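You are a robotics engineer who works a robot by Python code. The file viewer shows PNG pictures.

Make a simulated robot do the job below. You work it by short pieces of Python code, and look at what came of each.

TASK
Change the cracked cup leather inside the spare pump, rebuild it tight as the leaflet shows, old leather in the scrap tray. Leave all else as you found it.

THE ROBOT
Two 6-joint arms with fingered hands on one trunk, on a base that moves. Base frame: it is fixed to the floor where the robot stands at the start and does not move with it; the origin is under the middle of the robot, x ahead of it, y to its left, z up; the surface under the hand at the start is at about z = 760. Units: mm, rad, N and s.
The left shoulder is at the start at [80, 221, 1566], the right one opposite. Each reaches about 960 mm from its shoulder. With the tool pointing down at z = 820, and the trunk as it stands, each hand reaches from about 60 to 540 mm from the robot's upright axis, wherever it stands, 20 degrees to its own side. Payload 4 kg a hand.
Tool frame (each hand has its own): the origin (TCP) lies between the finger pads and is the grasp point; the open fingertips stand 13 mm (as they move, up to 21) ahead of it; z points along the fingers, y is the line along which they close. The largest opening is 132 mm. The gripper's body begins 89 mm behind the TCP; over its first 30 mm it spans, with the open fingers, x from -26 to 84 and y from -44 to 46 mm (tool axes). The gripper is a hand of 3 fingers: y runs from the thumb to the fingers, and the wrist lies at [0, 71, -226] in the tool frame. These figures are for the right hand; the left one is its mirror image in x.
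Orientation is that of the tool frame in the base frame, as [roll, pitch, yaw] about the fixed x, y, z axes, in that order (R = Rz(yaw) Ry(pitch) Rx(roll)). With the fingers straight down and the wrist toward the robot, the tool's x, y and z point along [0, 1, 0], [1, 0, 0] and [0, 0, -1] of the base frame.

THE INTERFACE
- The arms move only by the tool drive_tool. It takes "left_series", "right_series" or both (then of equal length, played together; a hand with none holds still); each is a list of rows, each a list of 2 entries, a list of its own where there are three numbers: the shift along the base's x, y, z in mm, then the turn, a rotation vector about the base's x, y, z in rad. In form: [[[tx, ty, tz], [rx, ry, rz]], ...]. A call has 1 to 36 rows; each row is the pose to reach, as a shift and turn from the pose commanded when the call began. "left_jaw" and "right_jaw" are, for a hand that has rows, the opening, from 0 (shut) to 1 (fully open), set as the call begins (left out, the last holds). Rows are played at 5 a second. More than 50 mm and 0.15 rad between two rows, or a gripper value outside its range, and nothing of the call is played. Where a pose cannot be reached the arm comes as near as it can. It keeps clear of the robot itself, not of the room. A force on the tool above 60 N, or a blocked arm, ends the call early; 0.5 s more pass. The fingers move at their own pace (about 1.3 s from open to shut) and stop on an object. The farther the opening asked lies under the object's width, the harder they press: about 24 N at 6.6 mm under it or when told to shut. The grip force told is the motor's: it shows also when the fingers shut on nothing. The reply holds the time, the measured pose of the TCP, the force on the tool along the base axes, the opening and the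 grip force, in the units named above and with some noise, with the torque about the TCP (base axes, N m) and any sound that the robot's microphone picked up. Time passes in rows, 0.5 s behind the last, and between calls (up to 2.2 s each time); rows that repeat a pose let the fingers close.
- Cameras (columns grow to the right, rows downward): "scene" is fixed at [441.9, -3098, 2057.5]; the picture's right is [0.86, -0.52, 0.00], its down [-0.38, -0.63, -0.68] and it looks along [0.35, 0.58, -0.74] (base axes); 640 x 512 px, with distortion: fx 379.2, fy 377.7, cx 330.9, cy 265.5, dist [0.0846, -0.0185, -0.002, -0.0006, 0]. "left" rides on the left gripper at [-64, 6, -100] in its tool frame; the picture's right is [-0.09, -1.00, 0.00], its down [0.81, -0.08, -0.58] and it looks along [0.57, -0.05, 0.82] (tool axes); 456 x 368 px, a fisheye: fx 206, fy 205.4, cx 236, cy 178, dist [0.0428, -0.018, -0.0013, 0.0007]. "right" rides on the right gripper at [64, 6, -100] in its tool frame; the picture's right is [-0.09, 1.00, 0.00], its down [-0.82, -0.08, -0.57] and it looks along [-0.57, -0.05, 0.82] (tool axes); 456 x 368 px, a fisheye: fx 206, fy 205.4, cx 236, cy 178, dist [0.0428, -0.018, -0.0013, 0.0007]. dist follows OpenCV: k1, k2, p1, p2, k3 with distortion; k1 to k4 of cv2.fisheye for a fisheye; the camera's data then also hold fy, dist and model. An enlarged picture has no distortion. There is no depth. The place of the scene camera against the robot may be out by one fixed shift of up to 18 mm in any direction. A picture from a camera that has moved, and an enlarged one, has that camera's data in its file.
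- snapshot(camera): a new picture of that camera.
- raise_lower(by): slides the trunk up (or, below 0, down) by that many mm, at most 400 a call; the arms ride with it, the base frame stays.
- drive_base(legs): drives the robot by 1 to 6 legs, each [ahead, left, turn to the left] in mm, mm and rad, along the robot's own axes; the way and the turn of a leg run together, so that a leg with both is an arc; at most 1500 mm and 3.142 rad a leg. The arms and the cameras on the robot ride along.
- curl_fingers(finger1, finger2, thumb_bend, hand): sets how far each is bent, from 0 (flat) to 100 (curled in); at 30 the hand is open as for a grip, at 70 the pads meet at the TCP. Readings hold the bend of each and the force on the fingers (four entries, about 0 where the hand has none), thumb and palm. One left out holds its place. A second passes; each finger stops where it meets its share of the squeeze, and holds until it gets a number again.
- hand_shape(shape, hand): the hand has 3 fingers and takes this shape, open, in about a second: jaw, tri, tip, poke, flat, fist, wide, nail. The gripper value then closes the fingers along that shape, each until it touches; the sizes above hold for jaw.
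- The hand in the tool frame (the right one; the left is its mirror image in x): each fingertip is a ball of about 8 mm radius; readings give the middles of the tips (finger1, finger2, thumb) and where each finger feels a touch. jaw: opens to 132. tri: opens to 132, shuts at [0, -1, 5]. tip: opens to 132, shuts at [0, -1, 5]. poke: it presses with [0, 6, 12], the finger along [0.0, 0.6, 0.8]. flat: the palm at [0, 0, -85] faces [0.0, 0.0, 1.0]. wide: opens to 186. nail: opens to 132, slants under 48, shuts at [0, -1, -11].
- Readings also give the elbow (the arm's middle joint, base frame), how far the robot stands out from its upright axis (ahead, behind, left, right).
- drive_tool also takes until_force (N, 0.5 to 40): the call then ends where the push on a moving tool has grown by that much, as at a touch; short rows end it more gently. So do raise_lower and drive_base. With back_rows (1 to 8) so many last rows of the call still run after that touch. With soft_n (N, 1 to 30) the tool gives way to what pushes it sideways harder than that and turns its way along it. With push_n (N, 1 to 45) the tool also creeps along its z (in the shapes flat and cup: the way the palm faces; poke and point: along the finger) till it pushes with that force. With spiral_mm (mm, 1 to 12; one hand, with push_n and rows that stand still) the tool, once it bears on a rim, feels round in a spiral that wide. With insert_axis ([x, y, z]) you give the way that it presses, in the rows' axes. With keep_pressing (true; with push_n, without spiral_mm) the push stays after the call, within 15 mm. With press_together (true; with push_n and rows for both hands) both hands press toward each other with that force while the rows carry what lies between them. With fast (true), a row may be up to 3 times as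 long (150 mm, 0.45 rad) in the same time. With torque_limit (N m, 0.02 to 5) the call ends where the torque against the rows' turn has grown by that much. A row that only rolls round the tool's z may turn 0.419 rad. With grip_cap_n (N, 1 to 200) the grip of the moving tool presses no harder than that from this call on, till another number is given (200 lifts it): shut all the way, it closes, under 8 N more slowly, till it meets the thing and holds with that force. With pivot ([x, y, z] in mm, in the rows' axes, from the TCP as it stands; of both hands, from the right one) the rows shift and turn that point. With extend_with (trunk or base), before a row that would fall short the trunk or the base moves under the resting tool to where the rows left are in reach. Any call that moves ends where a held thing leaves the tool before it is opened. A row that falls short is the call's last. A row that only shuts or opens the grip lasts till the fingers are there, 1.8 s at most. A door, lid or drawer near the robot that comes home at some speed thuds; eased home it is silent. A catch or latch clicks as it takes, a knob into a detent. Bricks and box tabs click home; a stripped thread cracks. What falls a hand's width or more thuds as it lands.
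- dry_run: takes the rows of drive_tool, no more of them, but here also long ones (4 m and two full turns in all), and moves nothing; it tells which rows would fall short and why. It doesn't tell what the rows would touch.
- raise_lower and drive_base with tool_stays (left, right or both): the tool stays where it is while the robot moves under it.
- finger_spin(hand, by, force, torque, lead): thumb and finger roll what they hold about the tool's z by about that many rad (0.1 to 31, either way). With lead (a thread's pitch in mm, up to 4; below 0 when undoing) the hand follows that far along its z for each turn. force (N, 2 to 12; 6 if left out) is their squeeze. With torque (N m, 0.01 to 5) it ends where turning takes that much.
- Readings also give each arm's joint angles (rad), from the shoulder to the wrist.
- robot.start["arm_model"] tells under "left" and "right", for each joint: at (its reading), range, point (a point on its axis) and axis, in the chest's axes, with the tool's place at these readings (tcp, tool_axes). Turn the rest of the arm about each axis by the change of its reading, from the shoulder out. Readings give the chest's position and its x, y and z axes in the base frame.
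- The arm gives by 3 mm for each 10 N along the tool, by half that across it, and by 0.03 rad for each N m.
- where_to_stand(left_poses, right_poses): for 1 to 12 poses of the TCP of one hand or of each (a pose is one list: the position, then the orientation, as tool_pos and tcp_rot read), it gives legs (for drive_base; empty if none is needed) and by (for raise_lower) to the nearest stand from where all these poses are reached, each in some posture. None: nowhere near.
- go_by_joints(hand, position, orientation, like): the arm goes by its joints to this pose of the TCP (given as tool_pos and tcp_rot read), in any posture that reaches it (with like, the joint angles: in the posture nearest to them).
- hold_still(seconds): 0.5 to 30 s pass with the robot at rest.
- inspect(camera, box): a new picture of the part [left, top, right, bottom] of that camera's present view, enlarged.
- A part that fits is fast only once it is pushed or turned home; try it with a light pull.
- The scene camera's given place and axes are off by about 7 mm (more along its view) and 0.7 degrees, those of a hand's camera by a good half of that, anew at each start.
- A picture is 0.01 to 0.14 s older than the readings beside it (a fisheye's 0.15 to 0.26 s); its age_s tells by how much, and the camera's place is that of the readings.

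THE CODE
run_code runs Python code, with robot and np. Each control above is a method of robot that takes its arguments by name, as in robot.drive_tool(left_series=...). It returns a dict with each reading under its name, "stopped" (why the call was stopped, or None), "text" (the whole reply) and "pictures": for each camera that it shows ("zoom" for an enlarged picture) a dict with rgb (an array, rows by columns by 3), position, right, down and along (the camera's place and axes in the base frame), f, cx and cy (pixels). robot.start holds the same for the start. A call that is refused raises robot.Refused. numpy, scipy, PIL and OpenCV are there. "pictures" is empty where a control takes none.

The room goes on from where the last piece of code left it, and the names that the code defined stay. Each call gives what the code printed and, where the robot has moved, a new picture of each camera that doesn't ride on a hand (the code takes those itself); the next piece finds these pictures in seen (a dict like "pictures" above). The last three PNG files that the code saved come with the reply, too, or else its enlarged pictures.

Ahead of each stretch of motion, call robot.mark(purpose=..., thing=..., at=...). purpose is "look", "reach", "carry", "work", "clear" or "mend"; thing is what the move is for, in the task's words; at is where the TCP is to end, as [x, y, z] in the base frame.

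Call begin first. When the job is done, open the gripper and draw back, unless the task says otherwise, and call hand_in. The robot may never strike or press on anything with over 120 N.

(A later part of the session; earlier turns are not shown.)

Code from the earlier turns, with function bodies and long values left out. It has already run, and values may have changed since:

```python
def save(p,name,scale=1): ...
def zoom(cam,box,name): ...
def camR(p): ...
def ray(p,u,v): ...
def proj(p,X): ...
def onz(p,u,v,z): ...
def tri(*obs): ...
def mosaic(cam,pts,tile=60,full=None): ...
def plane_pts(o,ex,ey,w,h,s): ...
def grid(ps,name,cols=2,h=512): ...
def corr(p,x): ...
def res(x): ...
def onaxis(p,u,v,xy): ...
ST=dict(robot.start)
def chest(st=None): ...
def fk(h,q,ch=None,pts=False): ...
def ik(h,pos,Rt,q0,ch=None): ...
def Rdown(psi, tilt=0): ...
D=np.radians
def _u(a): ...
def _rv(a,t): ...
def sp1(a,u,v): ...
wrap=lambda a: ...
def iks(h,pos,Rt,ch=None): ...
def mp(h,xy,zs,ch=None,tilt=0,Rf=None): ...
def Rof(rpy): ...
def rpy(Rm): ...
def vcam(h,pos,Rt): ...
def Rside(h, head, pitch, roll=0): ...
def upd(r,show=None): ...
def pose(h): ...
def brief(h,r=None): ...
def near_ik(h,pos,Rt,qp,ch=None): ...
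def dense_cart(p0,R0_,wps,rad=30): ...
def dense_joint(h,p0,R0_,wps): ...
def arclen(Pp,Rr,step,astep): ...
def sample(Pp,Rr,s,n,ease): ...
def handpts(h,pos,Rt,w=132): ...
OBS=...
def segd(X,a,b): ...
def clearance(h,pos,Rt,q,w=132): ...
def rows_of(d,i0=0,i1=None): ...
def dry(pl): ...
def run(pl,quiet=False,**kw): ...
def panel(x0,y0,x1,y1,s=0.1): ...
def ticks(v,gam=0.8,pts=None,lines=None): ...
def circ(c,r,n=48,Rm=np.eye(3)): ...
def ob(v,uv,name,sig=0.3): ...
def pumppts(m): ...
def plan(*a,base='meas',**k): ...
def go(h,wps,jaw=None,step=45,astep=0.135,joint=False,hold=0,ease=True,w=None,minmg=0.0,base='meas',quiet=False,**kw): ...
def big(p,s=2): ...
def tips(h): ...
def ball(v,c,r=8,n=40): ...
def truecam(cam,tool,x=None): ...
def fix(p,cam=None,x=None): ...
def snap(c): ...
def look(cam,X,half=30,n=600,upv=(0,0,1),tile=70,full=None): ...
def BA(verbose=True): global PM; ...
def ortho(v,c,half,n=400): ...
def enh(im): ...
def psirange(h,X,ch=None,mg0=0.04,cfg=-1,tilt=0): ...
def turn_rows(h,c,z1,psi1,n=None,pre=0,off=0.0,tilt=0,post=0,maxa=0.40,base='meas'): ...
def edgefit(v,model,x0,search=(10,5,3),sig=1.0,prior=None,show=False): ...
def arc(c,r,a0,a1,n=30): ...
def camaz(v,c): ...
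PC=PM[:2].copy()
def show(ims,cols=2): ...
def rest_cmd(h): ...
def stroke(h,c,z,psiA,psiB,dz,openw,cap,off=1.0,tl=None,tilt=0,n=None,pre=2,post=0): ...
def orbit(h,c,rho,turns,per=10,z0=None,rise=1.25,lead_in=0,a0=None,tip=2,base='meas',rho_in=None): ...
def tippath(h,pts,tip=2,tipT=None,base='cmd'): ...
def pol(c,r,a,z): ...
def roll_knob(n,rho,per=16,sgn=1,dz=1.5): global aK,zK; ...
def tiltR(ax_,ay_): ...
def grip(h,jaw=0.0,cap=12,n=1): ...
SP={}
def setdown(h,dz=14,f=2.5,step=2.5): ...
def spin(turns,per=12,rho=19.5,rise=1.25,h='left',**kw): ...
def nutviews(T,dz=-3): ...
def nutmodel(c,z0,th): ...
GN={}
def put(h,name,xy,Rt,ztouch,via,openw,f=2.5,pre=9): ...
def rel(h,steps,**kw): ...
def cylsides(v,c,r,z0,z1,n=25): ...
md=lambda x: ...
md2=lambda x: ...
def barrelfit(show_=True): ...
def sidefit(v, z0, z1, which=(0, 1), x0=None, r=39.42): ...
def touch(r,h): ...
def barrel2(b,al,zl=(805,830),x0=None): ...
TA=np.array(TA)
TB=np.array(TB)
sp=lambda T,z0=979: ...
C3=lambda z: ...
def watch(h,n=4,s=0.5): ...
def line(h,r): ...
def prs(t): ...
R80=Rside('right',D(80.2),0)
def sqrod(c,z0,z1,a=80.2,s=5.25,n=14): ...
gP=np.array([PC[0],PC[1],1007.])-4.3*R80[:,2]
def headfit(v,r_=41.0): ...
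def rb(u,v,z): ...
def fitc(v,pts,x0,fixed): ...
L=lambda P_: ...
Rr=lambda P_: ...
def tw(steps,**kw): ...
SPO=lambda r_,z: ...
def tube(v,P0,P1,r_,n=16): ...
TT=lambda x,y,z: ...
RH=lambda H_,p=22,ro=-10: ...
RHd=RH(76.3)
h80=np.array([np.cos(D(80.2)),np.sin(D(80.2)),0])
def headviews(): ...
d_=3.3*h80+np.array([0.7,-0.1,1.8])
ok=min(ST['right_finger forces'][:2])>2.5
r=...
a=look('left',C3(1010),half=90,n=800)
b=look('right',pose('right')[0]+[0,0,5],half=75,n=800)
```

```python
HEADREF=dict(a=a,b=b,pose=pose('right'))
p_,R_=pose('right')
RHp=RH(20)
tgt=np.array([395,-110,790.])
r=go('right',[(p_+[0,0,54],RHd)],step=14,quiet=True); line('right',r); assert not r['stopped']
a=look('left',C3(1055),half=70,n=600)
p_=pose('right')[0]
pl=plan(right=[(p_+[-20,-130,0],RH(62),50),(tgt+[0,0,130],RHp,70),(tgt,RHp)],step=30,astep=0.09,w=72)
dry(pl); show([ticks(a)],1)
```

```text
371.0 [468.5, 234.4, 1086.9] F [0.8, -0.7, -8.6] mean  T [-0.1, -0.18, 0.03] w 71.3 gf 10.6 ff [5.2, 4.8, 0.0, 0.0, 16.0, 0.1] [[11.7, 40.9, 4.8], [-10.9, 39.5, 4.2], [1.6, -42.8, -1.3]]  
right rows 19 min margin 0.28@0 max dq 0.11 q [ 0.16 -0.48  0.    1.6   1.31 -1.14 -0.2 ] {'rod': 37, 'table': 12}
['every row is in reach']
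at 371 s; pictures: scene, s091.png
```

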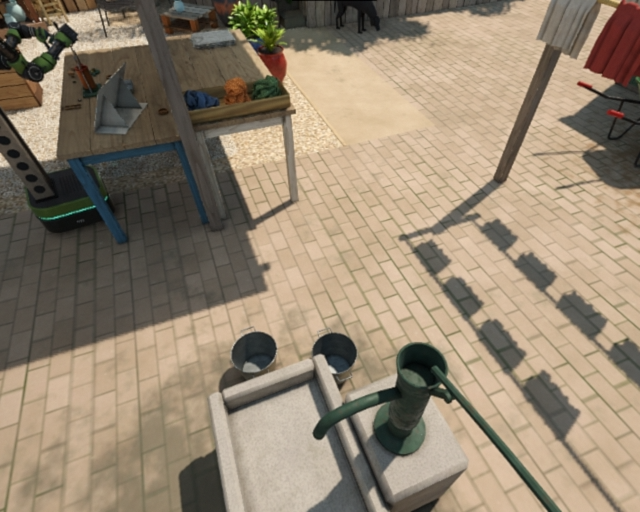

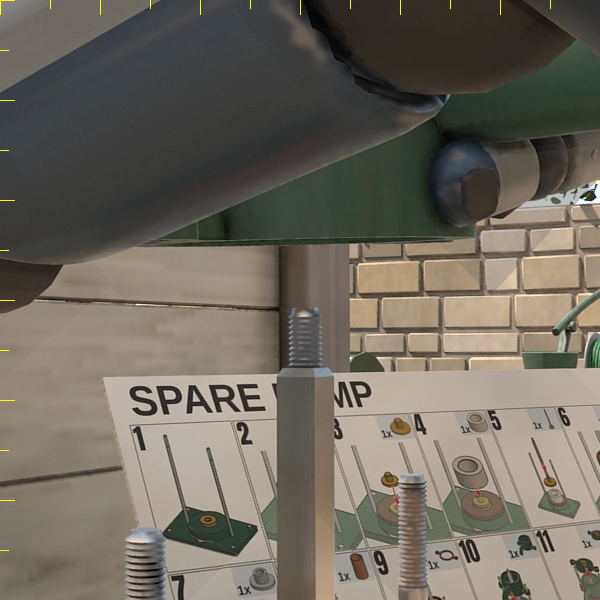

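```python
r=run(pl,quiet=True); line('right',r); assert not r['stopped']
r=upd(robot.drive_tool(right_series=[[[0,0,-2.5*(i+1)],[0,0,0]] for i in range(8)],until_force=5)); line('right',r)
r=watch('right',1)
p_=pose('right')[0]
a=look('left',p_+[0,0,5],half=110,n=800); b=look('right',p_+[0,0,5],half=110,n=800)
show([ticks(a),ticks(b)],2)
```

```text
375.9 [393.4, -111.7, 791.4] F [-0.4, -1.1, -8.3] mean  T [-0.19, -0.07, -0.04] w 71.2 gf 10.7 ff [5.2, 4.5, 0.1, 0.0, 16.5, 0.0] [[11.6, 41.1, 3.9], [-11.0, 39.0, 3.9], [1.8, -43.3, -1.0]]  
377.8 [393.3, -109.6, 779.2] F [1.6, 0.2, -6.6] mean  T [-0.12, -0.15, 0.06] w 70.9 gf 10.4 ff [4.6, 5.4, 0.1, 0.0, 19.0, 0.0] [[12.5, 40.8, 3.9], [-11.2, 40.9, 3.5], [1.3, -43.4, -1.9]] stopped in row 7 (right hand): the force on the tool changed by as much as was asked; the commanded pose now lies on the row's line, as far along as the tool got 
378.3 [393.3, -109.6, 779.4] F [0.2, -0.3, -7.8] mean [0.5, 0.31, -7.09] T [-0.16, -0.19, 0.0] w 70.9 gf 10.7 ff [4.5, 5.3, 0.0, 0.1, 19.3, 0.0] [[11.8, 41.6, 4.3], [-11.0, 39.8, 4.2], [2.5, -43.1, -1.5]]
at 378 s; pictures: scene, s092.png
```

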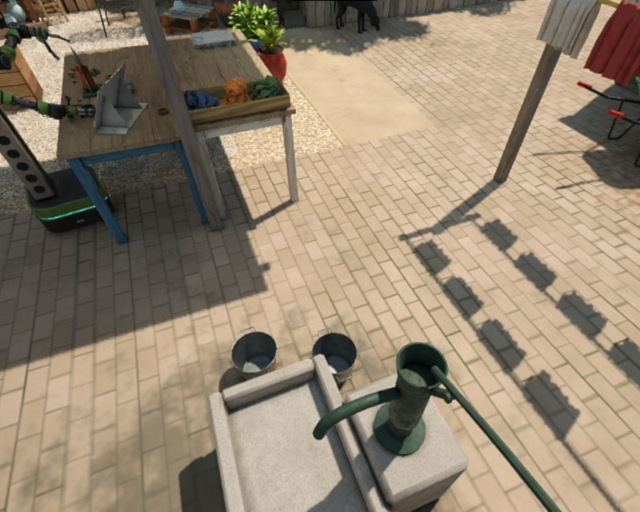

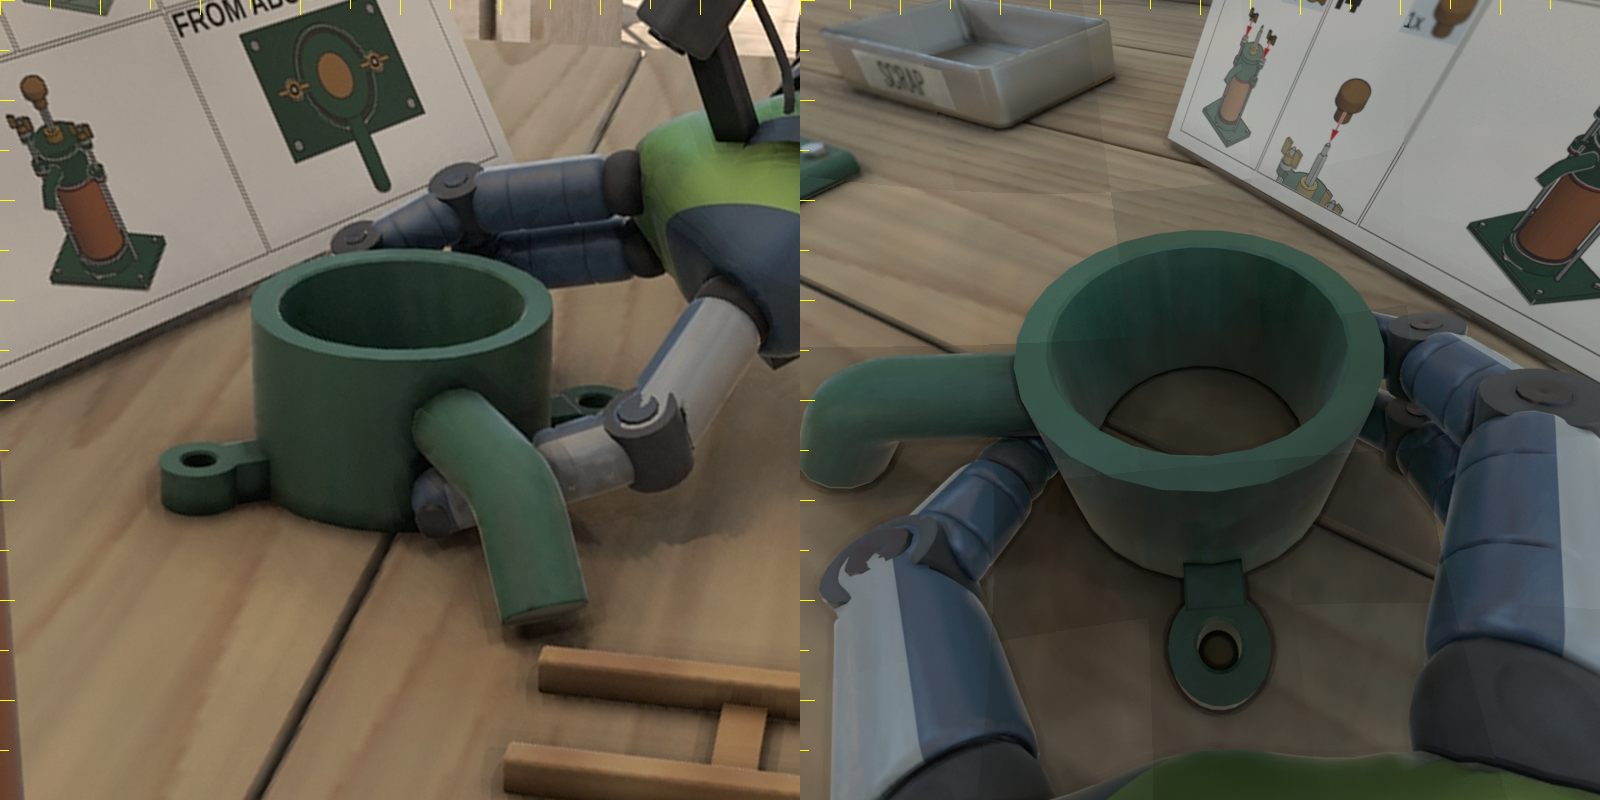

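```python
r=upd(robot.drive_tool(right_series=[[[0,0,-1.0],[0,0,0]],[[0,0,-1.6],[0,0,0]],[[0,0,-1.6],[0,0,0]]])); line('right',r)
SP['head']=pose('right')
robot.mark(purpose='clear',thing='head',at=[350.,-125.,830.])
r=upd(robot.drive_tool(right_series=[[[0,0,0.6],[0,0,0]]],right_jaw=86/132)); line('right',r)
p_=pose('right')[0]
a=look('left',p_+[0,0,5],half=110,n=800); b=look('right',SP['head'][0]+[0,0,5],half=110,n=800); HEADPARK=dict(a=a,b=b,pose=pose('right'))
show([ticks(a),ticks(b)],2)
```

```text
379.0 [393.3, -109.4, 778.9] F [1.8, -0.3, -3.3] mean  T [0.03, -0.1, -0.02] w 70.9 gf 10.0 ff [4.8, 5.4, 0.0, 0.1, 17.1, 0.0] [[12.4, 41.2, 3.5], [-10.7, 40.0, 4.5], [1.8, -43.2, -0.9]]  
381.2 [393.4, -110.8, 779.0] F [0.9, -2.0, 3.1] mean  T [0.1, -0.01, 0.0] w 86.3 gf 0.0 ff [0.0, 0.0, 0.1, 0.0, 5.6, 0.0] [-, -, [-2.1, -56.6, 7.8]]
at 381 s; pictures: scene, s093.png
```

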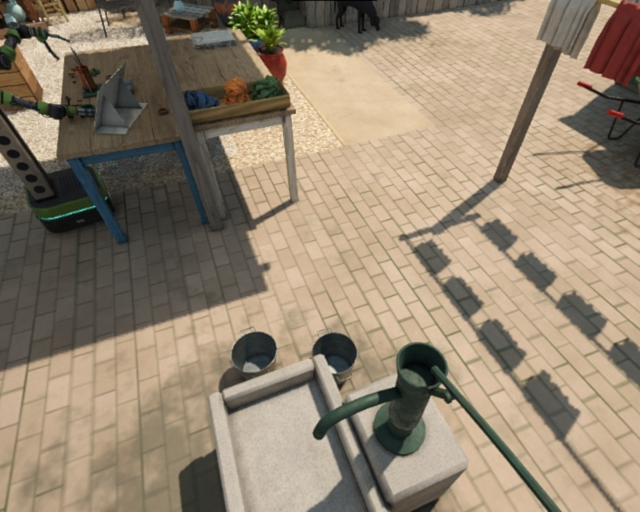

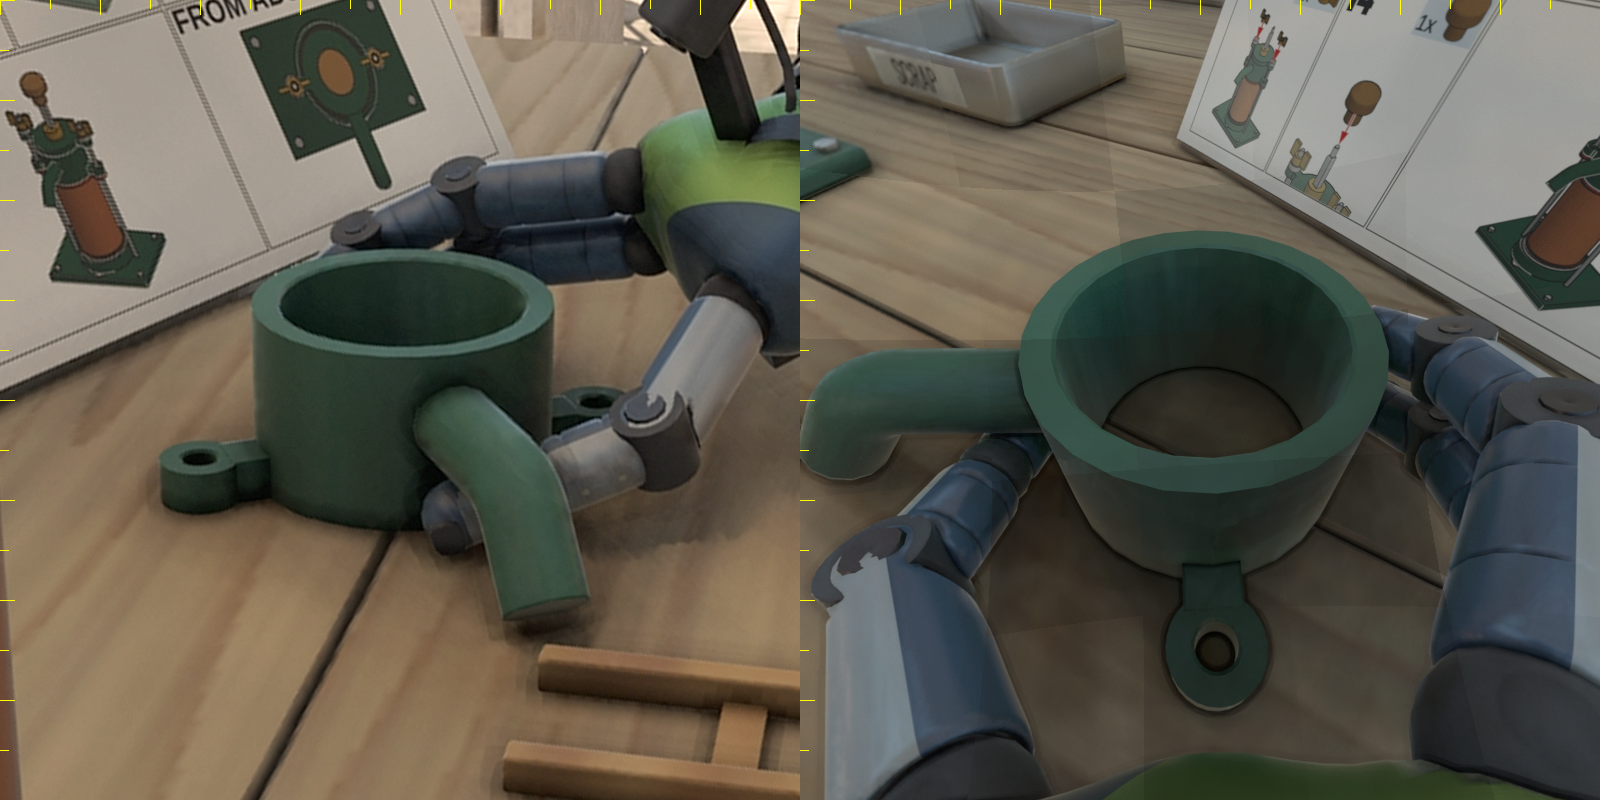

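```python
p_=pose('right')[0]; h20=np.array([np.cos(D(24)),np.sin(D(24)),0])
st=[-h20*s+[0,0,z_] for s,z_ in ((3,1.5),(9,3),(17,5),(26,8),(34,12))]
r=upd(robot.drive_tool(right_series=[[[float(x) for x in s],[0,0,0]] for s in st],until_force=6)); line('right',r); assert not r['stopped']
b=look('right',SP['head'][0]+[0,0,5],half=110,n=600)
p_=pose('right')[0]
robot.mark(purpose='reach',thing='piston rod',at=[float(x) for x in gP])
r=go('right',[(p_+[-3,-1,85],RHp,40),(gP-150*R80[:,2],R80,50),(gP-14*R80[:,2],R80)],jaw=42/132,grip_cap_n=200)
upd(robot.hold_still(seconds=0.5)); brief('right')
a=look('left',C3(1005),half=40,n=640); c=look('right',C3(1007),half=45,n=640)
show([ticks(b),ticks(a,lines=sqrod(PC,980,1037)+[ball(a,t) for t in tips('right')]),ticks(c,pts=[TA,TB],lines=sqrod(PC,980,1037)+[ball(c,t) for t in tips('right')])],3)
```

```text
382.8 [377.8, -115.9, 782.9] F [0.0, -0.1, -0.5] mean  T [0.03, 0.05, -0.05] w 86.9 gf 0.1 ff [0.0, 0.0, 0.1, 0.0, 0.0, 0.0]   
right rows 14 min margin 0.13@9 max dq 0.16 q [-0.45  0.24  0.    1.27  1.57 -1.65 -0.05] {'pump': 13, 'rod': 15, 'rodA': 10, 'rodB': 57, 'spout': 35, 'table': 30}
right t 383.5 pos [ 377.8 -116.1  782.9] rpy [157.  -65.9  44.7] F [0.4, -0.1, 0.6] T [0.01, 0.0, -0.02] w 73.8 gf 24.5 ff [1.6, 3.0, 0.0, 0.0, 4.0, 0.0] | stopped: None
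   ["right hand out of reach, approached as far as the arm can: row 1 (row 1: the arm would meet the robot's body; short by 24.0 mm and 0.0 rad)", "right joints allow a turn about the tool's z of: [0.0, -4.363]", 'stops so far: 2, the hardest at 91 N']
right t 384.0 pos [ 377.8 -115.6  782.7] rpy [157.3 -65.9  44.5] F [-0.9, 0.9, -0.9] T [0.09, 0.01, -0.03] w 70.0 gf 23.9 ff [10.7, 11.1, 0.1, 0.0, 23.2, 0.0] | stopped: None
at 384 s; pictures: scene, s094.png
```

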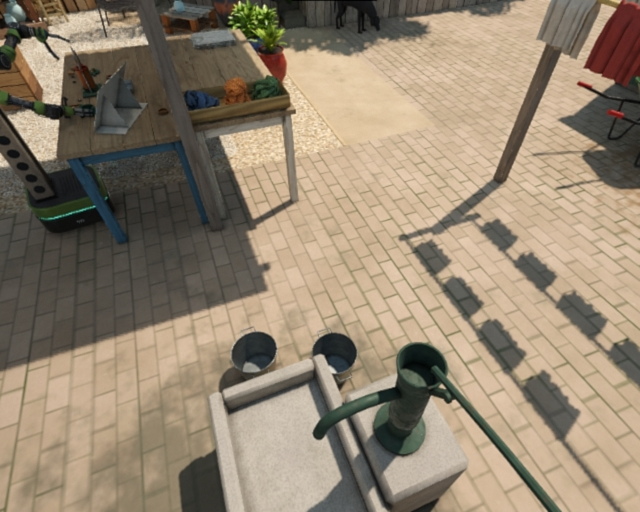

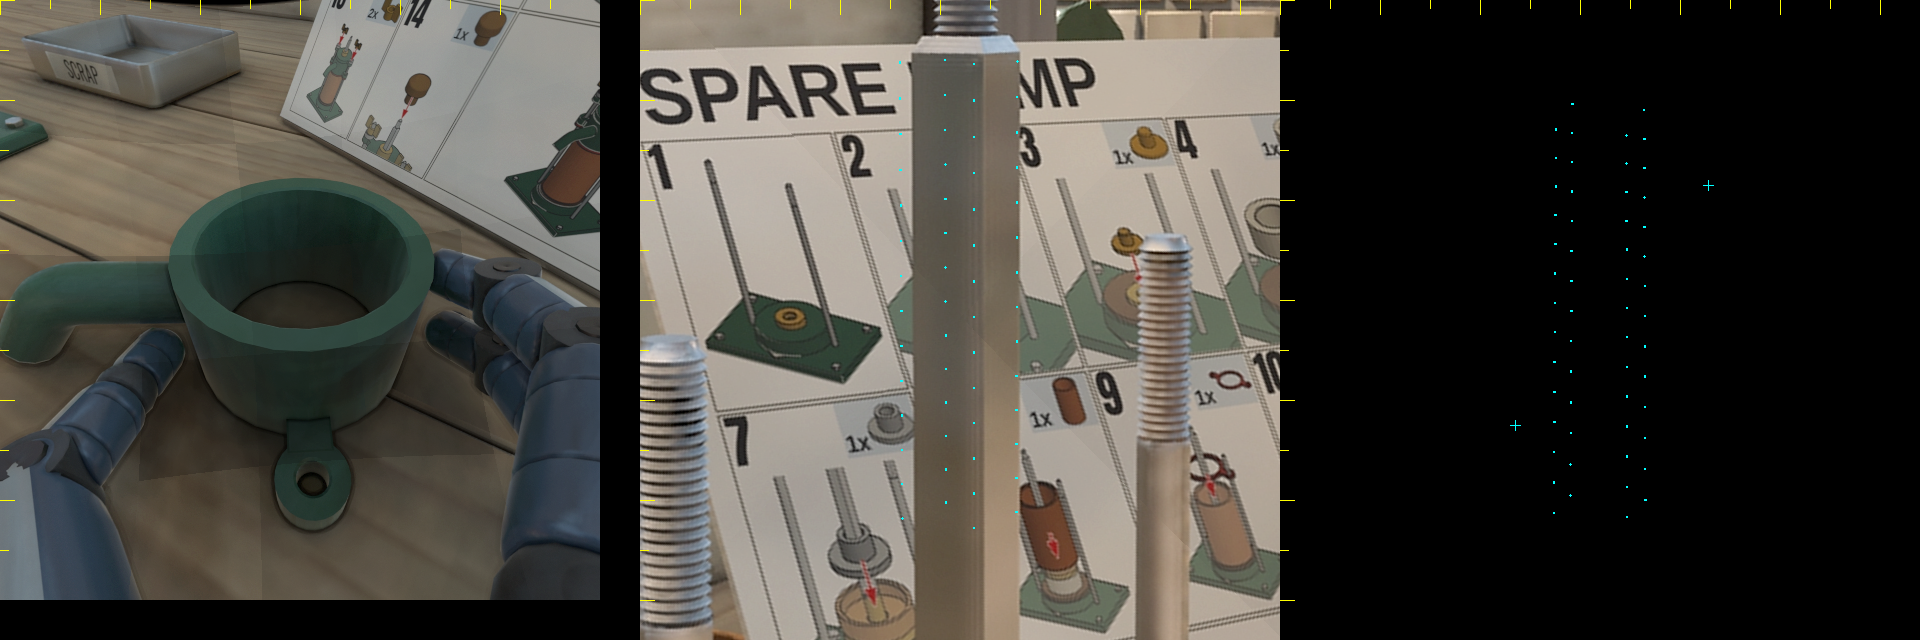

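```python
robot.mark(purpose='mend',thing='right hand (free it from the head)',at=[360.,-120.,870.])
r=upd(robot.drive_tool(right_series=[[[0,0,0],[0,0,0]]],right_jaw=100/132)); line('right',r)
print(ST['right_elbow'],ST['right_joint angles'],ST['stands out'])
def dr(h,steps):
    t=robot.dry_run(**{h+'_series':[[[float(x) for x in s[:3]],[0,0,float(D(s[3]))] if len(s)>3 else [0,0,0]] for s in steps]})['text']; return t[:330]
for nm,st in dict(back=[(-8,-4,2)],up=[(0,0,10)],left=[(0,10,0)],right=[(0,-10,0)],yawp=[(0,0,0,5)],yawm=[(0,0,0,-5)],backyawm=[(-10,-4,3,-6)],backyawp=[(-10,-4,3,6)]).items(): print(nm,dr('right',st))
b=look('right',SP['head'][0]+[0,0,5],half=110,n=600); show([ticks(b),ticks(look('left',SP['head'][0]+[0,0,5],half=110,n=600))],2)
```

```text
385.4 [378.0, -116.0, 782.9] F [-0.7, -0.2, 0.3] mean [-0.28, 0.11, -0.21] T [0.02, -0.01, 0.0] w 100.2 gf 0.1 ff [0.0, 0.0, 0.0, 0.1, 0.0, 0.1]   
[-68.6, -185.5, 1074.3] [0.237, -0.515, 0.0, 1.597, 1.304, -1.192, -0.262] [485.0, 290.0, 533.0, 311.0]
back right hand would fall short: row 1 (row 1: the arm would meet the robot's body; short by 9.0 mm and 0.0 rad; the last pose is in reach with the trunk moved by 100.0 mm; with extend_with the robot looks for a place from which the rows are in reach)
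right fingertips at the last pose, as now bent (base frame): [[401.0, -170.0, 804.
up right hand would fall short: row 1 (row 1: the arm would meet the robot's body; short by 10.0 mm and 0.0 rad; the last pose is in reach with the trunk moved by 50.0 mm; with extend_with the robot looks for a place from which the rows are in reach)
right fingertips at the last pose, as now bent (base frame): [[409.0, -166.0, 812.
left every row is in reach
right fingertips at the last pose, as now bent (base frame): [[409.0, -156.0, 802.0], [402.0, -161.0, 780.0], [359.0, -53.0, 772.0]]
right right hand would fall short: row 1 (row 1: the arm would meet the robot's body; short by 10.0 mm and 0.0 rad; the last pose is in reach with the trunk moved by 100.0 mm; with extend_with the robot looks for a place from which the rows are in reach)
right fingertips at the last pose, as now bent (base frame): [[409.0, -176.0, 802
yawp right hand would fall short: row 1 (row 1: the arm would meet the robot's body; short by 0.0 mm and 0.087 rad; the last pose is in reach with the trunk moved by 50.0 mm; with extend_with the robot looks for a place from which the rows are in reach)
right fingertips at the last pose, as now bent (base frame): [[413.0, -163.0, 802
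yawm every row is in reach
right fingertips at the last pose, as now bent (base frame): [[405.0, -168.0, 802.0], [397.0, -173.0, 780.0], [363.0, -61.0, 772.0]]
backyawm every row is in reach
right fingertips at the last pose, as now bent (base frame): [[394.0, -173.0, 805.0], [386.0, -177.0, 783.0], [354.0, -65.0, 775.0]]
backyawp right hand would fall short: row 1 (row 1: the arm would meet the robot's body; short by 11.0 mm and 0.105 rad; the last pose is in reach with the trunk moved by 100.0 mm; with extend_with the robot looks for a place from which the rows are in reach)
right fingertips at the last pose, as now bent (base frame): [[404.0, -166.0, 8
at 385 s; pictures: scene, s095.png
```

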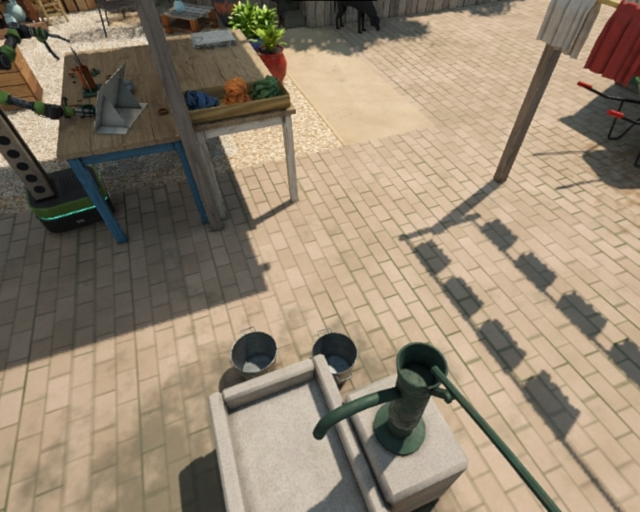

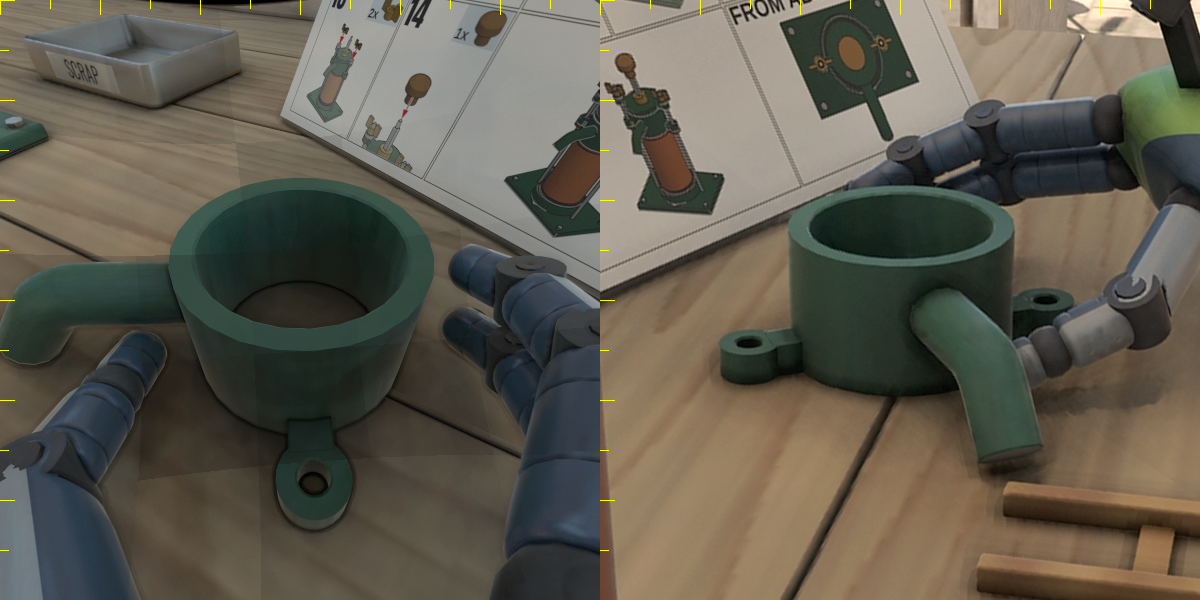

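```python
def dryok(pl,verbose=True):
    t=robot.dry_run(**{h+'_series':rows_of(d)[:36] for h,d in pl.items()})['text']; bad=[l for l in t.split('\n') if 'short' in l]
    if bad and verbose: print(bad)
    return not bad
_run0=run
def run(pl,quiet=False,check=True,**kw):
    if check: assert dryok(pl),'dry run falls short'
    return _run0(pl,quiet=quiet,**kw)
p_=pose('right')[0]
wps=[(p_-19*h20+[0,0,5],RH(10),6),(p_-19*h20+[0,0,72],RH(4),30),(np.array([425,10,960.]),RH(35,10,-3),60),(gP-130*R80[:,2],R80,50),(gP-14*R80[:,2],R80)]
pl=plan(right=wps,w=100,step=40); print(dryok(pl))
for p1,R1_ in zip(pl['right']['P'],pl['right']['R']): print(p1.round(0),(p1+R1_@[0,-58,4]).round(0))
```

```text
right rows 17 min margin 0.20@13 max dq 0.23 q [-0.45  0.24  0.    1.27  1.57 -1.65 -0.05] {'pump': 30, 'rod': 42, 'rodA': 22, 'spout': 45, 'table': 5}
True
[ 371. -119.  785.] [355. -64. 774.]
[ 361. -124.  801.] [352. -67. 790.]
[ 361. -122.  840.] [356. -65. 830.]
[ 371. -102.  872.] [363. -45. 863.]
[385. -73. 895.] [371. -17. 887.]
[399. -44. 918.] [379.  11. 912.]
[413. -14. 941.] [387.  37. 936.]
[423.  11. 959.] [391.  59. 955.]
[429.  30. 970.] [391.  74. 968.]
[432.  45. 978.] [389.  84. 977.]
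[435.  60. 986.] [387.  93. 985.]
[439.  75. 993.] [387. 101. 993.]
[ 442.   93. 1001.] [ 387.  112. 1001.]
[ 449.  130. 1007.] [ 393.  144. 1007.]
[ 456.  169. 1007.] [ 399.  183. 1007.]
[ 461.  200. 1007.] [ 405.  214. 1007.]
[ 464.  216. 1007.] [ 407.  230. 1007.]
at 385 s; pictures: scene
```

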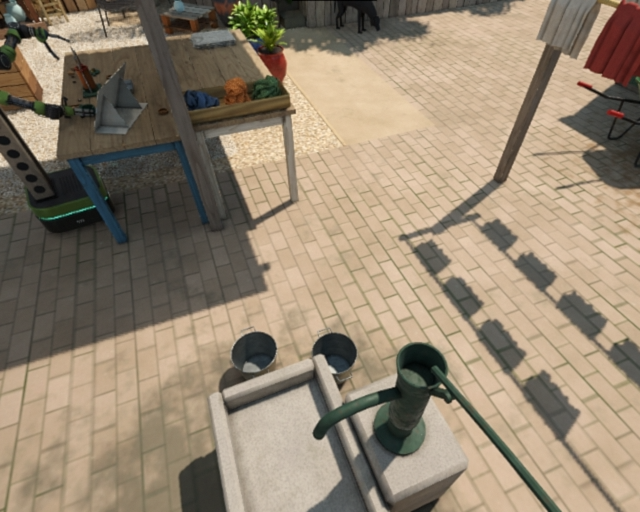

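```python
robot.mark(purpose='reach',thing='piston rod',at=[float(x) for x in gP])
r=run(pl,check=False)
OBS.pop('spout',None); OBS['pump']=([PC[0],PC[1],760],[PC[0],PC[1],890],42)
OBS['head']=([397.5,-108,770],[397.5,-108,775],48)
upd(robot.hold_still(seconds=0.5)); brief('right')
a=look('left',C3(1005),half=40,n=640); c=look('right',C3(1007),half=45,n=640); b=look('right',C3(915),half=75,n=640)
show([ticks(b,gam=0.6,lines=[circ(C3(920),41,90)]),ticks(a,lines=sqrod(PC,980,1037)+[ball(a,t) for t in tips('right')]),ticks(c,pts=[TA,TB],lines=sqrod(PC,980,1037)+[ball(c,t) for t in tips('right')])],3)
```

```text
right t 390.0 pos [ 463.7  214.9 1006.7] rpy [  64.   -89.7 -164.2] F [-0.7, 0.4, -0.5] T [0.03, 0.01, -0.01] w 100.3 gf 0.0 ff [0.1, 0.0, 0.0, 0.1, 0.0, 0.1] | stopped: None
   ["right joints allow a turn about the tool's z of: [2.443, -2.967]", 'stops so far: 2, the hardest at 91 N']
right t 390.5 pos [ 463.4  214.6 1006.3] rpy [  64.   -89.7 -164.2] F [0.8, 0.4, 0.6] T [-0.05, -0.01, -0.02] w 100.3 gf 0.0 ff [0.0, 0.0, 0.0, 0.0, 0.1, 0.2] | stopped: None
at 391 s; pictures: scene, s096.png
```

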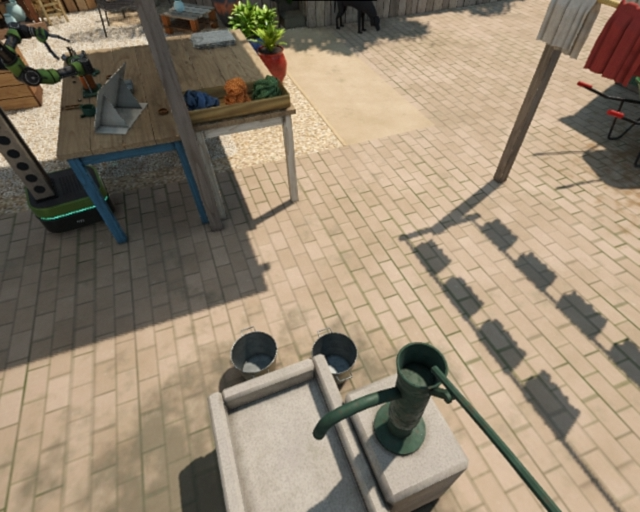

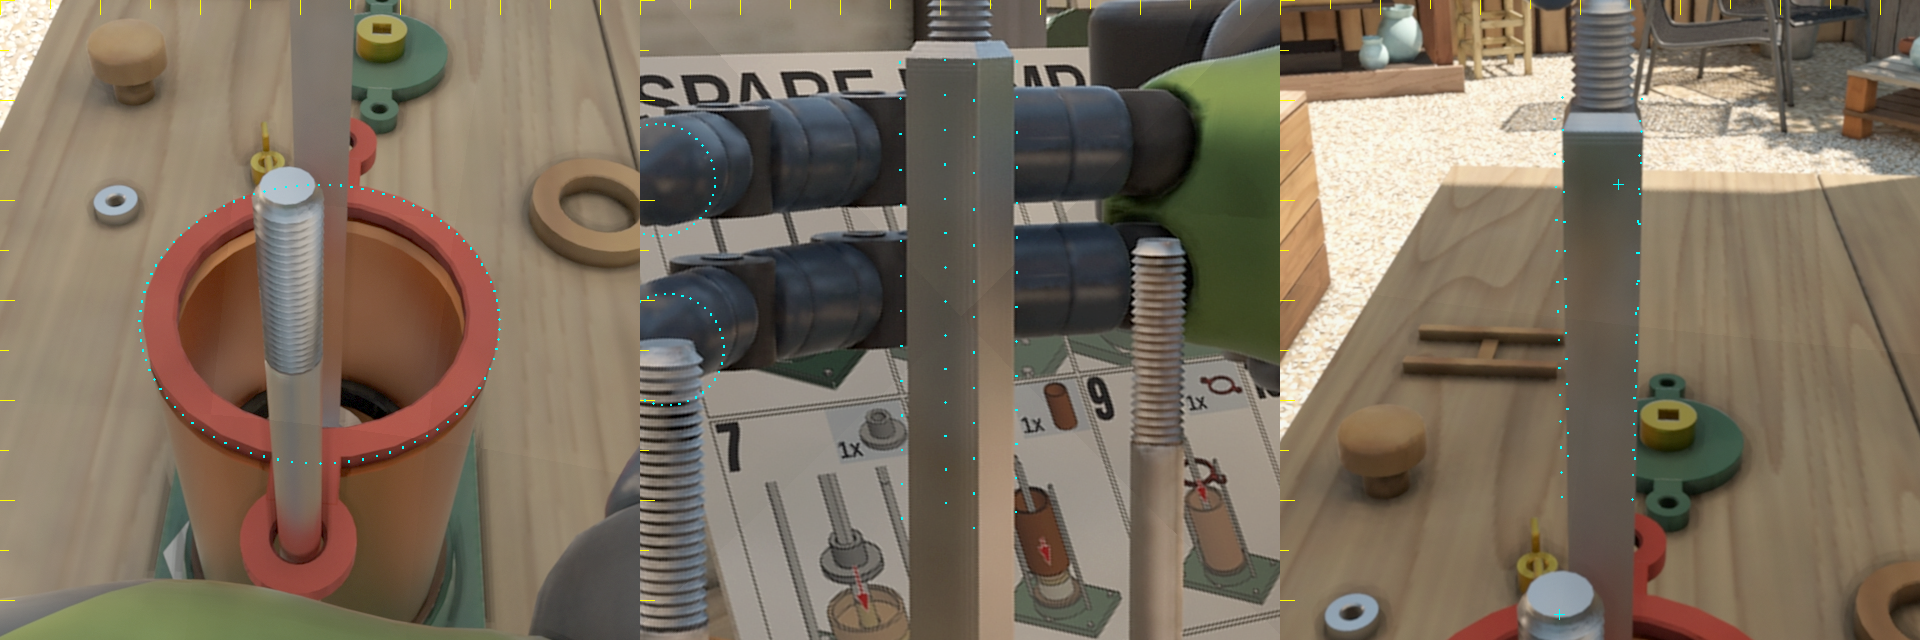

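```python
tg=gP+1.3*R80[:,2]+0.3*R80[:,1]
r=go('right',[(tg,R80)],step=6,jaw=24/132,hold=2,quiet=True); line('right',r)
r=upd(robot.drive_tool(right_series=[[[0,0,0],[0,0,0]]]*2,right_jaw=0.0,grip_cap_n=20)); line('right',r); print(ST['right_fingertips'])
GN['piston']=pose('right')
c=look('right',C3(1007),half=40,n=640)
robot.mark(purpose='work',thing='piston (draw it out of the barrel)',at=[466.,230.,1125.])
r=upd(robot.drive_tool(right_series=[[[0,0,float(z_)],[0,0,0]] for z_ in (3,10,20,32,44,54,60,60,60)])); line('right',r)
a=look('left',C3(925),half=60,n=640); b=look('right',C3(910),half=50,n=640)
show([ticks(c),ticks(a),ticks(b,gam=0.6)],3)
```

```text
392.5 [466.3, 229.9, 1008.4] F [-0.1, 0.5, 0.5] mean [0.08, 0.11, -0.13] T [0.03, 0.0, 0.0] w 23.7 gf 0.1 ff [0.0, 0.0, 0.0, 0.0, 0.1, 0.0]   
394.1 [466.1, 230.0, 1008.4] F [-1.0, 1.2, -0.1] mean [-0.33, -0.17, 0.16] T [0.02, -0.03, 0.0] w 6.2 gf 20.3 ff [9.1, 9.5, 0.1, 0.0, 19.4, 0.1] [[12.1, 6.2, 5.0], [-12.1, 6.8, 4.1], [-0.5, -2.8, 4.0]]  
[[12.6, 11.0, 5.3], [-12.4, 10.9, 5.5], [-0.1, -9.7, 4.3]]
396.1 [467.8, 230.5, 1066.9] F [-0.2, -0.5, -6.3] mean [-0.02, -0.36, -6.08] T [-0.01, 0.01, -0.01] w 5.9 gf 20.4 ff [9.7, 9.6, 0.1, 0.1, 19.4, 0.1] [[12.2, 6.1, 4.0], [-12.1, 5.7, 5.1], [0.6, -4.0, 3.9]]
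at 396 s; pictures: scene, s097.png
```

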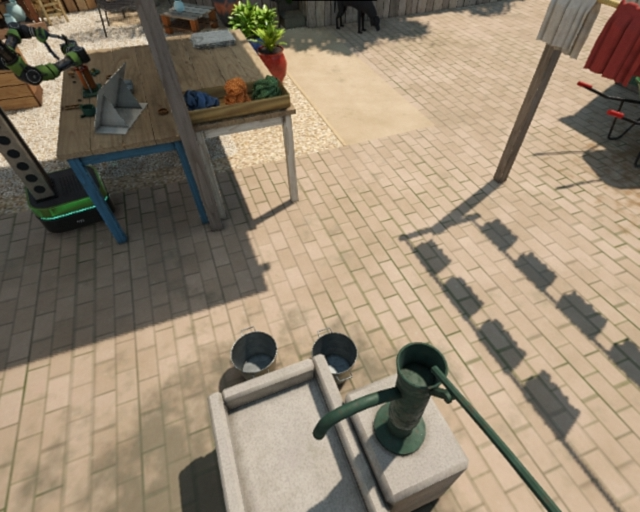

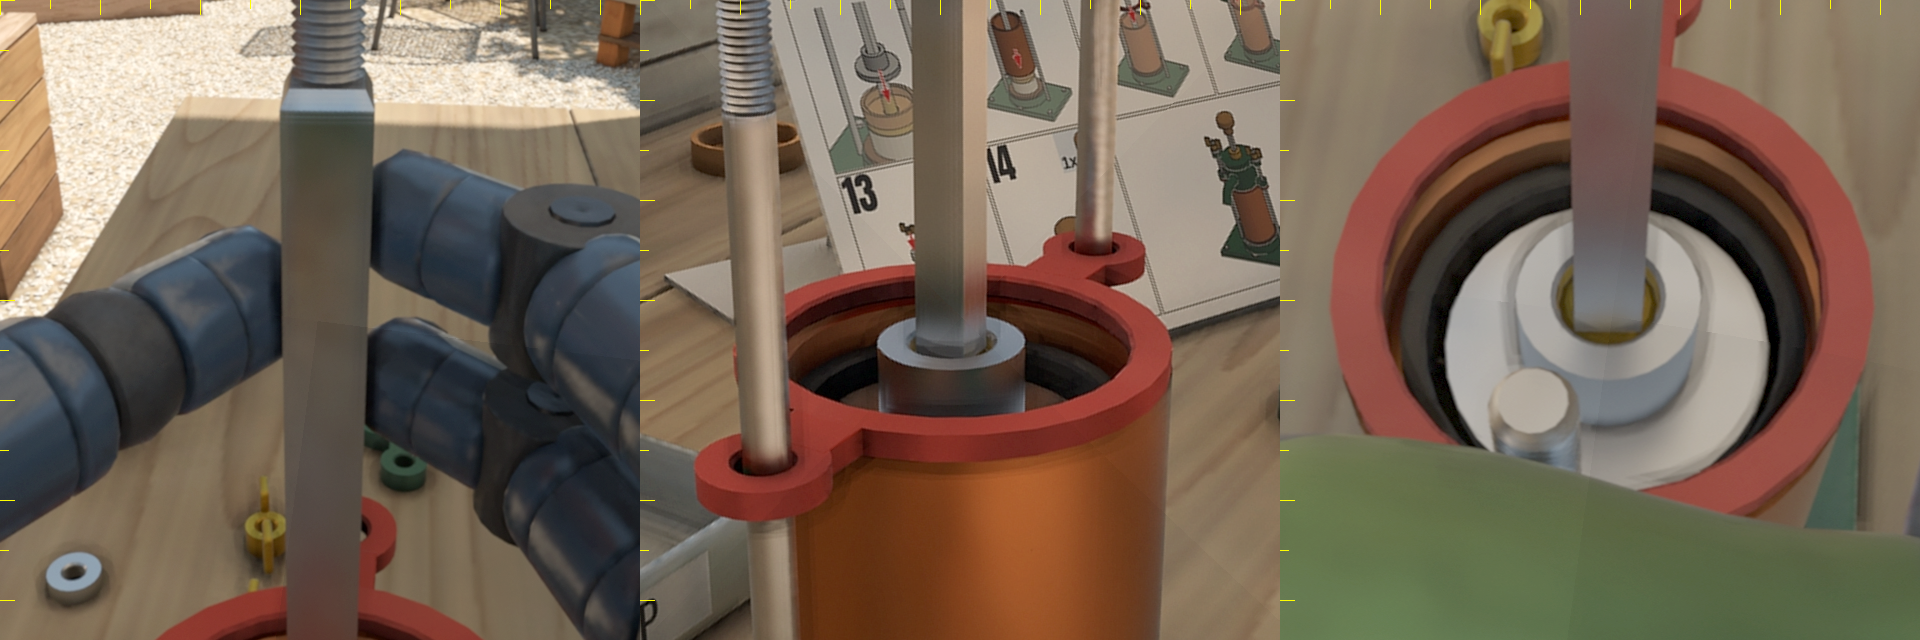

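```python
y_=-R80[:,1]*0.7
r=upd(robot.drive_tool(right_series=[[[float(y_[0]),float(y_[1]),float(z_)],[0,0,0]] for z_ in (1,5,11,18,26,34,42,50,57,62,62)],until_force=4)); line('right',r)
a=look('left',C3(945),half=60,n=900); b=look('right',C3(965),half=50,n=900); PISTREF=dict(a=a,b=b,pose=pose('right'))
show([ticks(a,gam=0.65),ticks(b,gam=0.6)],2)
```

```text
399.3 [467.7, 232.2, 1130.2] F [0.1, 0.4, -5.8] mean  T [-0.04, 0.0, 0.01] w 6.4 gf 19.6 ff [9.8, 10.0, 0.0, 0.0, 19.7, 0.0] [[11.7, 6.5, 3.9], [-11.5, 6.3, 4.4], [0.8, -3.9, 3.7]]
at 399 s; pictures: scene, s098.png
```

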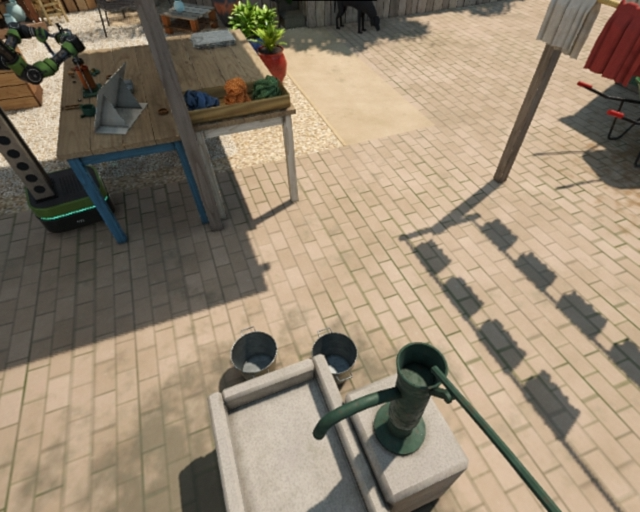

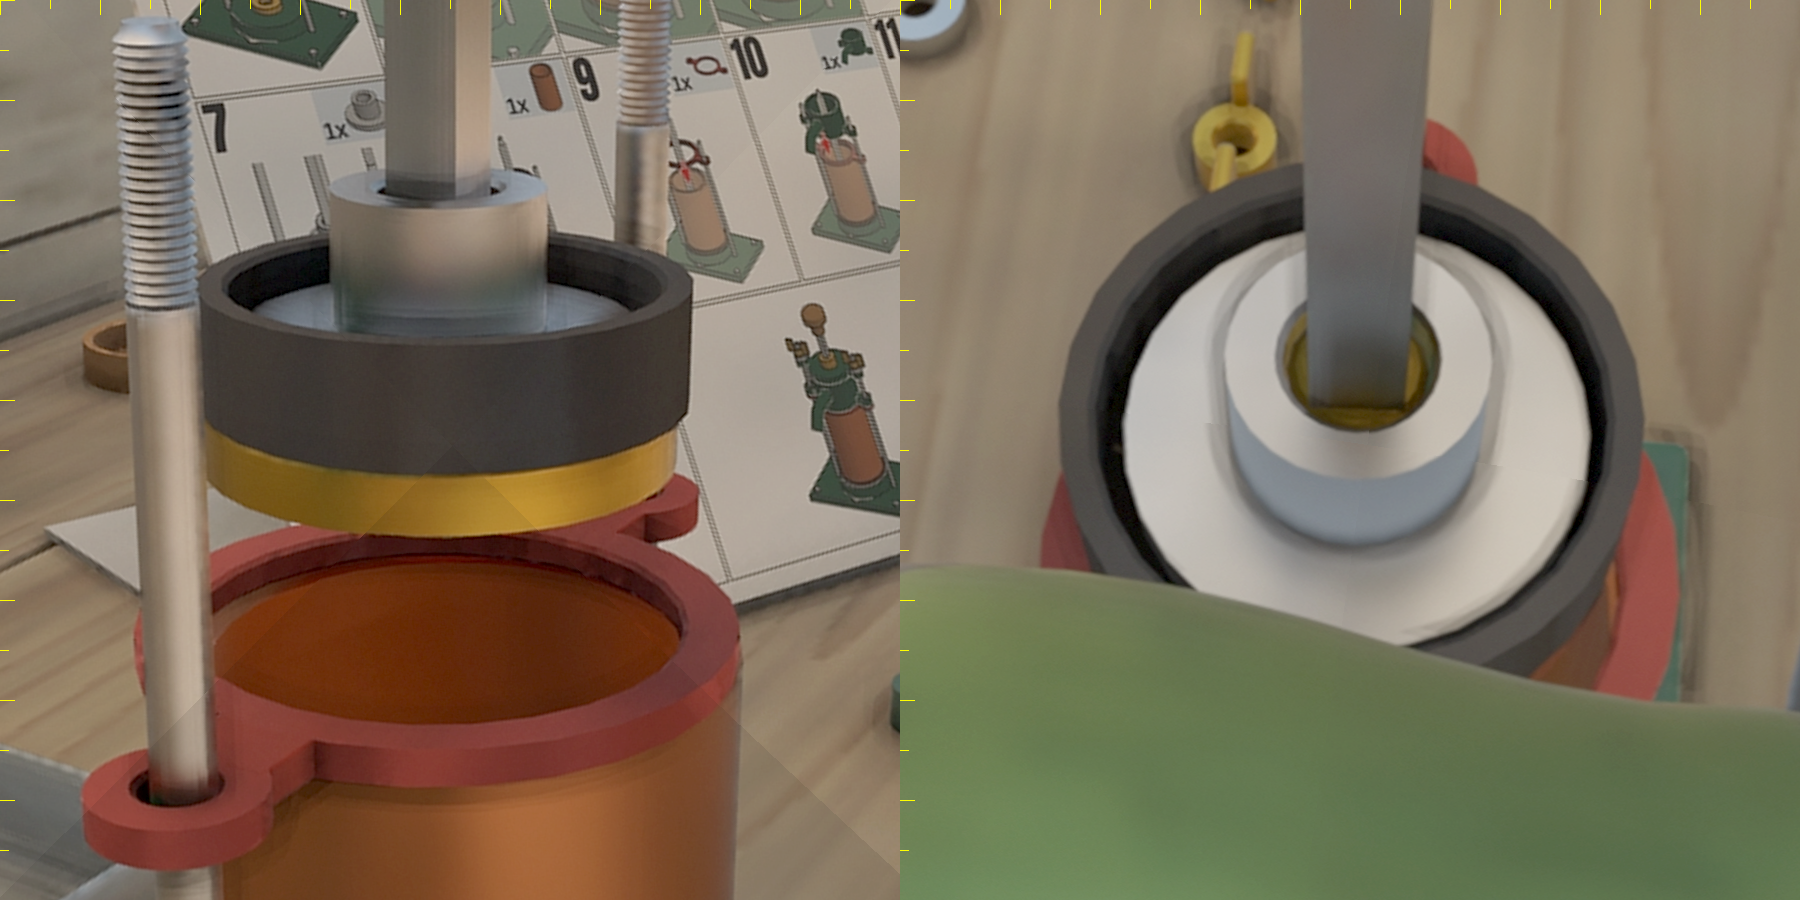

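```python
p_=pose('right')[0]; S=np.array([455.,55.]); R45=Rside('right',D(45),0)
tS=np.r_[S,960.]-4.3*R45[:,2]
robot.mark(purpose='carry',thing='piston',at=[float(tS[0]),float(tS[1]),949.])
wps=[(p_+[-72,12,4],Rside('right',D(70),0),35),(np.array([392,130,1125.]),Rside('right',D(55),0),40),(tS+[0,0,75],R45,40),(tS,R45)]
pl=plan(right=wps,w=6,step=32,astep=0.1); print(dryok(pl))
print([round(float(np.hypot(*(p1+4.3*R1_[:,2]-TA)[:2]))-36.5) for p1,R1_ in zip(pl['right']['P'],pl['right']['R'])])
for p1 in pl['right']['P']: print(p1.round(0))
```

```text
right rows 13 min margin 0.43@5 max dq 0.14 q [-0.24 -0.26  0.    1.68  1.62 -1.25 -0.15] {'rod': 57}
True
[26, 40, 41, 27, 26, 34, 43, 53, 68, 81, 85, 85, 85]
[ 450.  235. 1131.]
[ 419.  239. 1133.]
[ 397.  223. 1132.]
[ 394.  192. 1130.]
[ 393.  160. 1127.]
[ 398.  130. 1117.]
[ 409.  107. 1099.]
[ 424.   89. 1077.]
[ 438.   70. 1056.]
[ 448.   57. 1029.]
[452.  52. 998.]
[452.  52. 973.]
[452.  52. 960.]
at 399 s; pictures: scene
```

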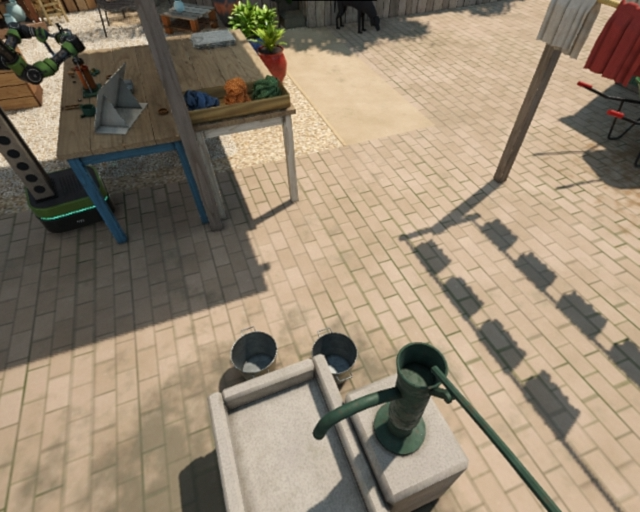

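```python
r=run(pl,check=False,quiet=True); line('right',r); assert not r['stopped']
r=upd(robot.drive_tool(right_series=[[[0,0,-2.5*(i+1)],[0,0,0]] for i in range(7)],until_force=4)); line('right',r)
S3=lambda z:np.array([S[0],S[1],z])
a=look('left',S3(785),half=60,n=700); a2=look('left',S3(880),half=140,n=700); b=look('right',S3(790),half=60,n=700)
show([ticks(a,lines=[circ(S3(760),31.5)]),ticks(a2),ticks(b)],3)
```

```text
403.0 [451.2, 50.9, 960.6] F [-0.5, 0.5, -7.2] mean  T [0.04, 0.03, 0.0] w 6.3 gf 19.4 ff [9.5, 10.2, 0.0, 0.0, 19.7, 0.0] [[11.4, 6.3, 3.7], [-11.9, 6.4, 4.4], [0.4, -3.7, 3.5]]  
404.8 [451.5, 51.1, 950.2] F [0.5, -0.3, -2.3] mean  T [0.0, -0.02, 0.01] w 6.7 gf 19.8 ff [8.8, 10.4, 0.0, 0.0, 18.9, 0.0] [[12.3, 6.5, 4.3], [-12.0, 5.9, 4.4], [0.0, -4.3, 3.9]] stopped in row 7 (right hand): the force on the tool changed by as much as was asked; the commanded pose now lies on the row's line, as far along as the tool got 
scaled 0.9285714285714286
at 405 s; pictures: scene, s099.png
```

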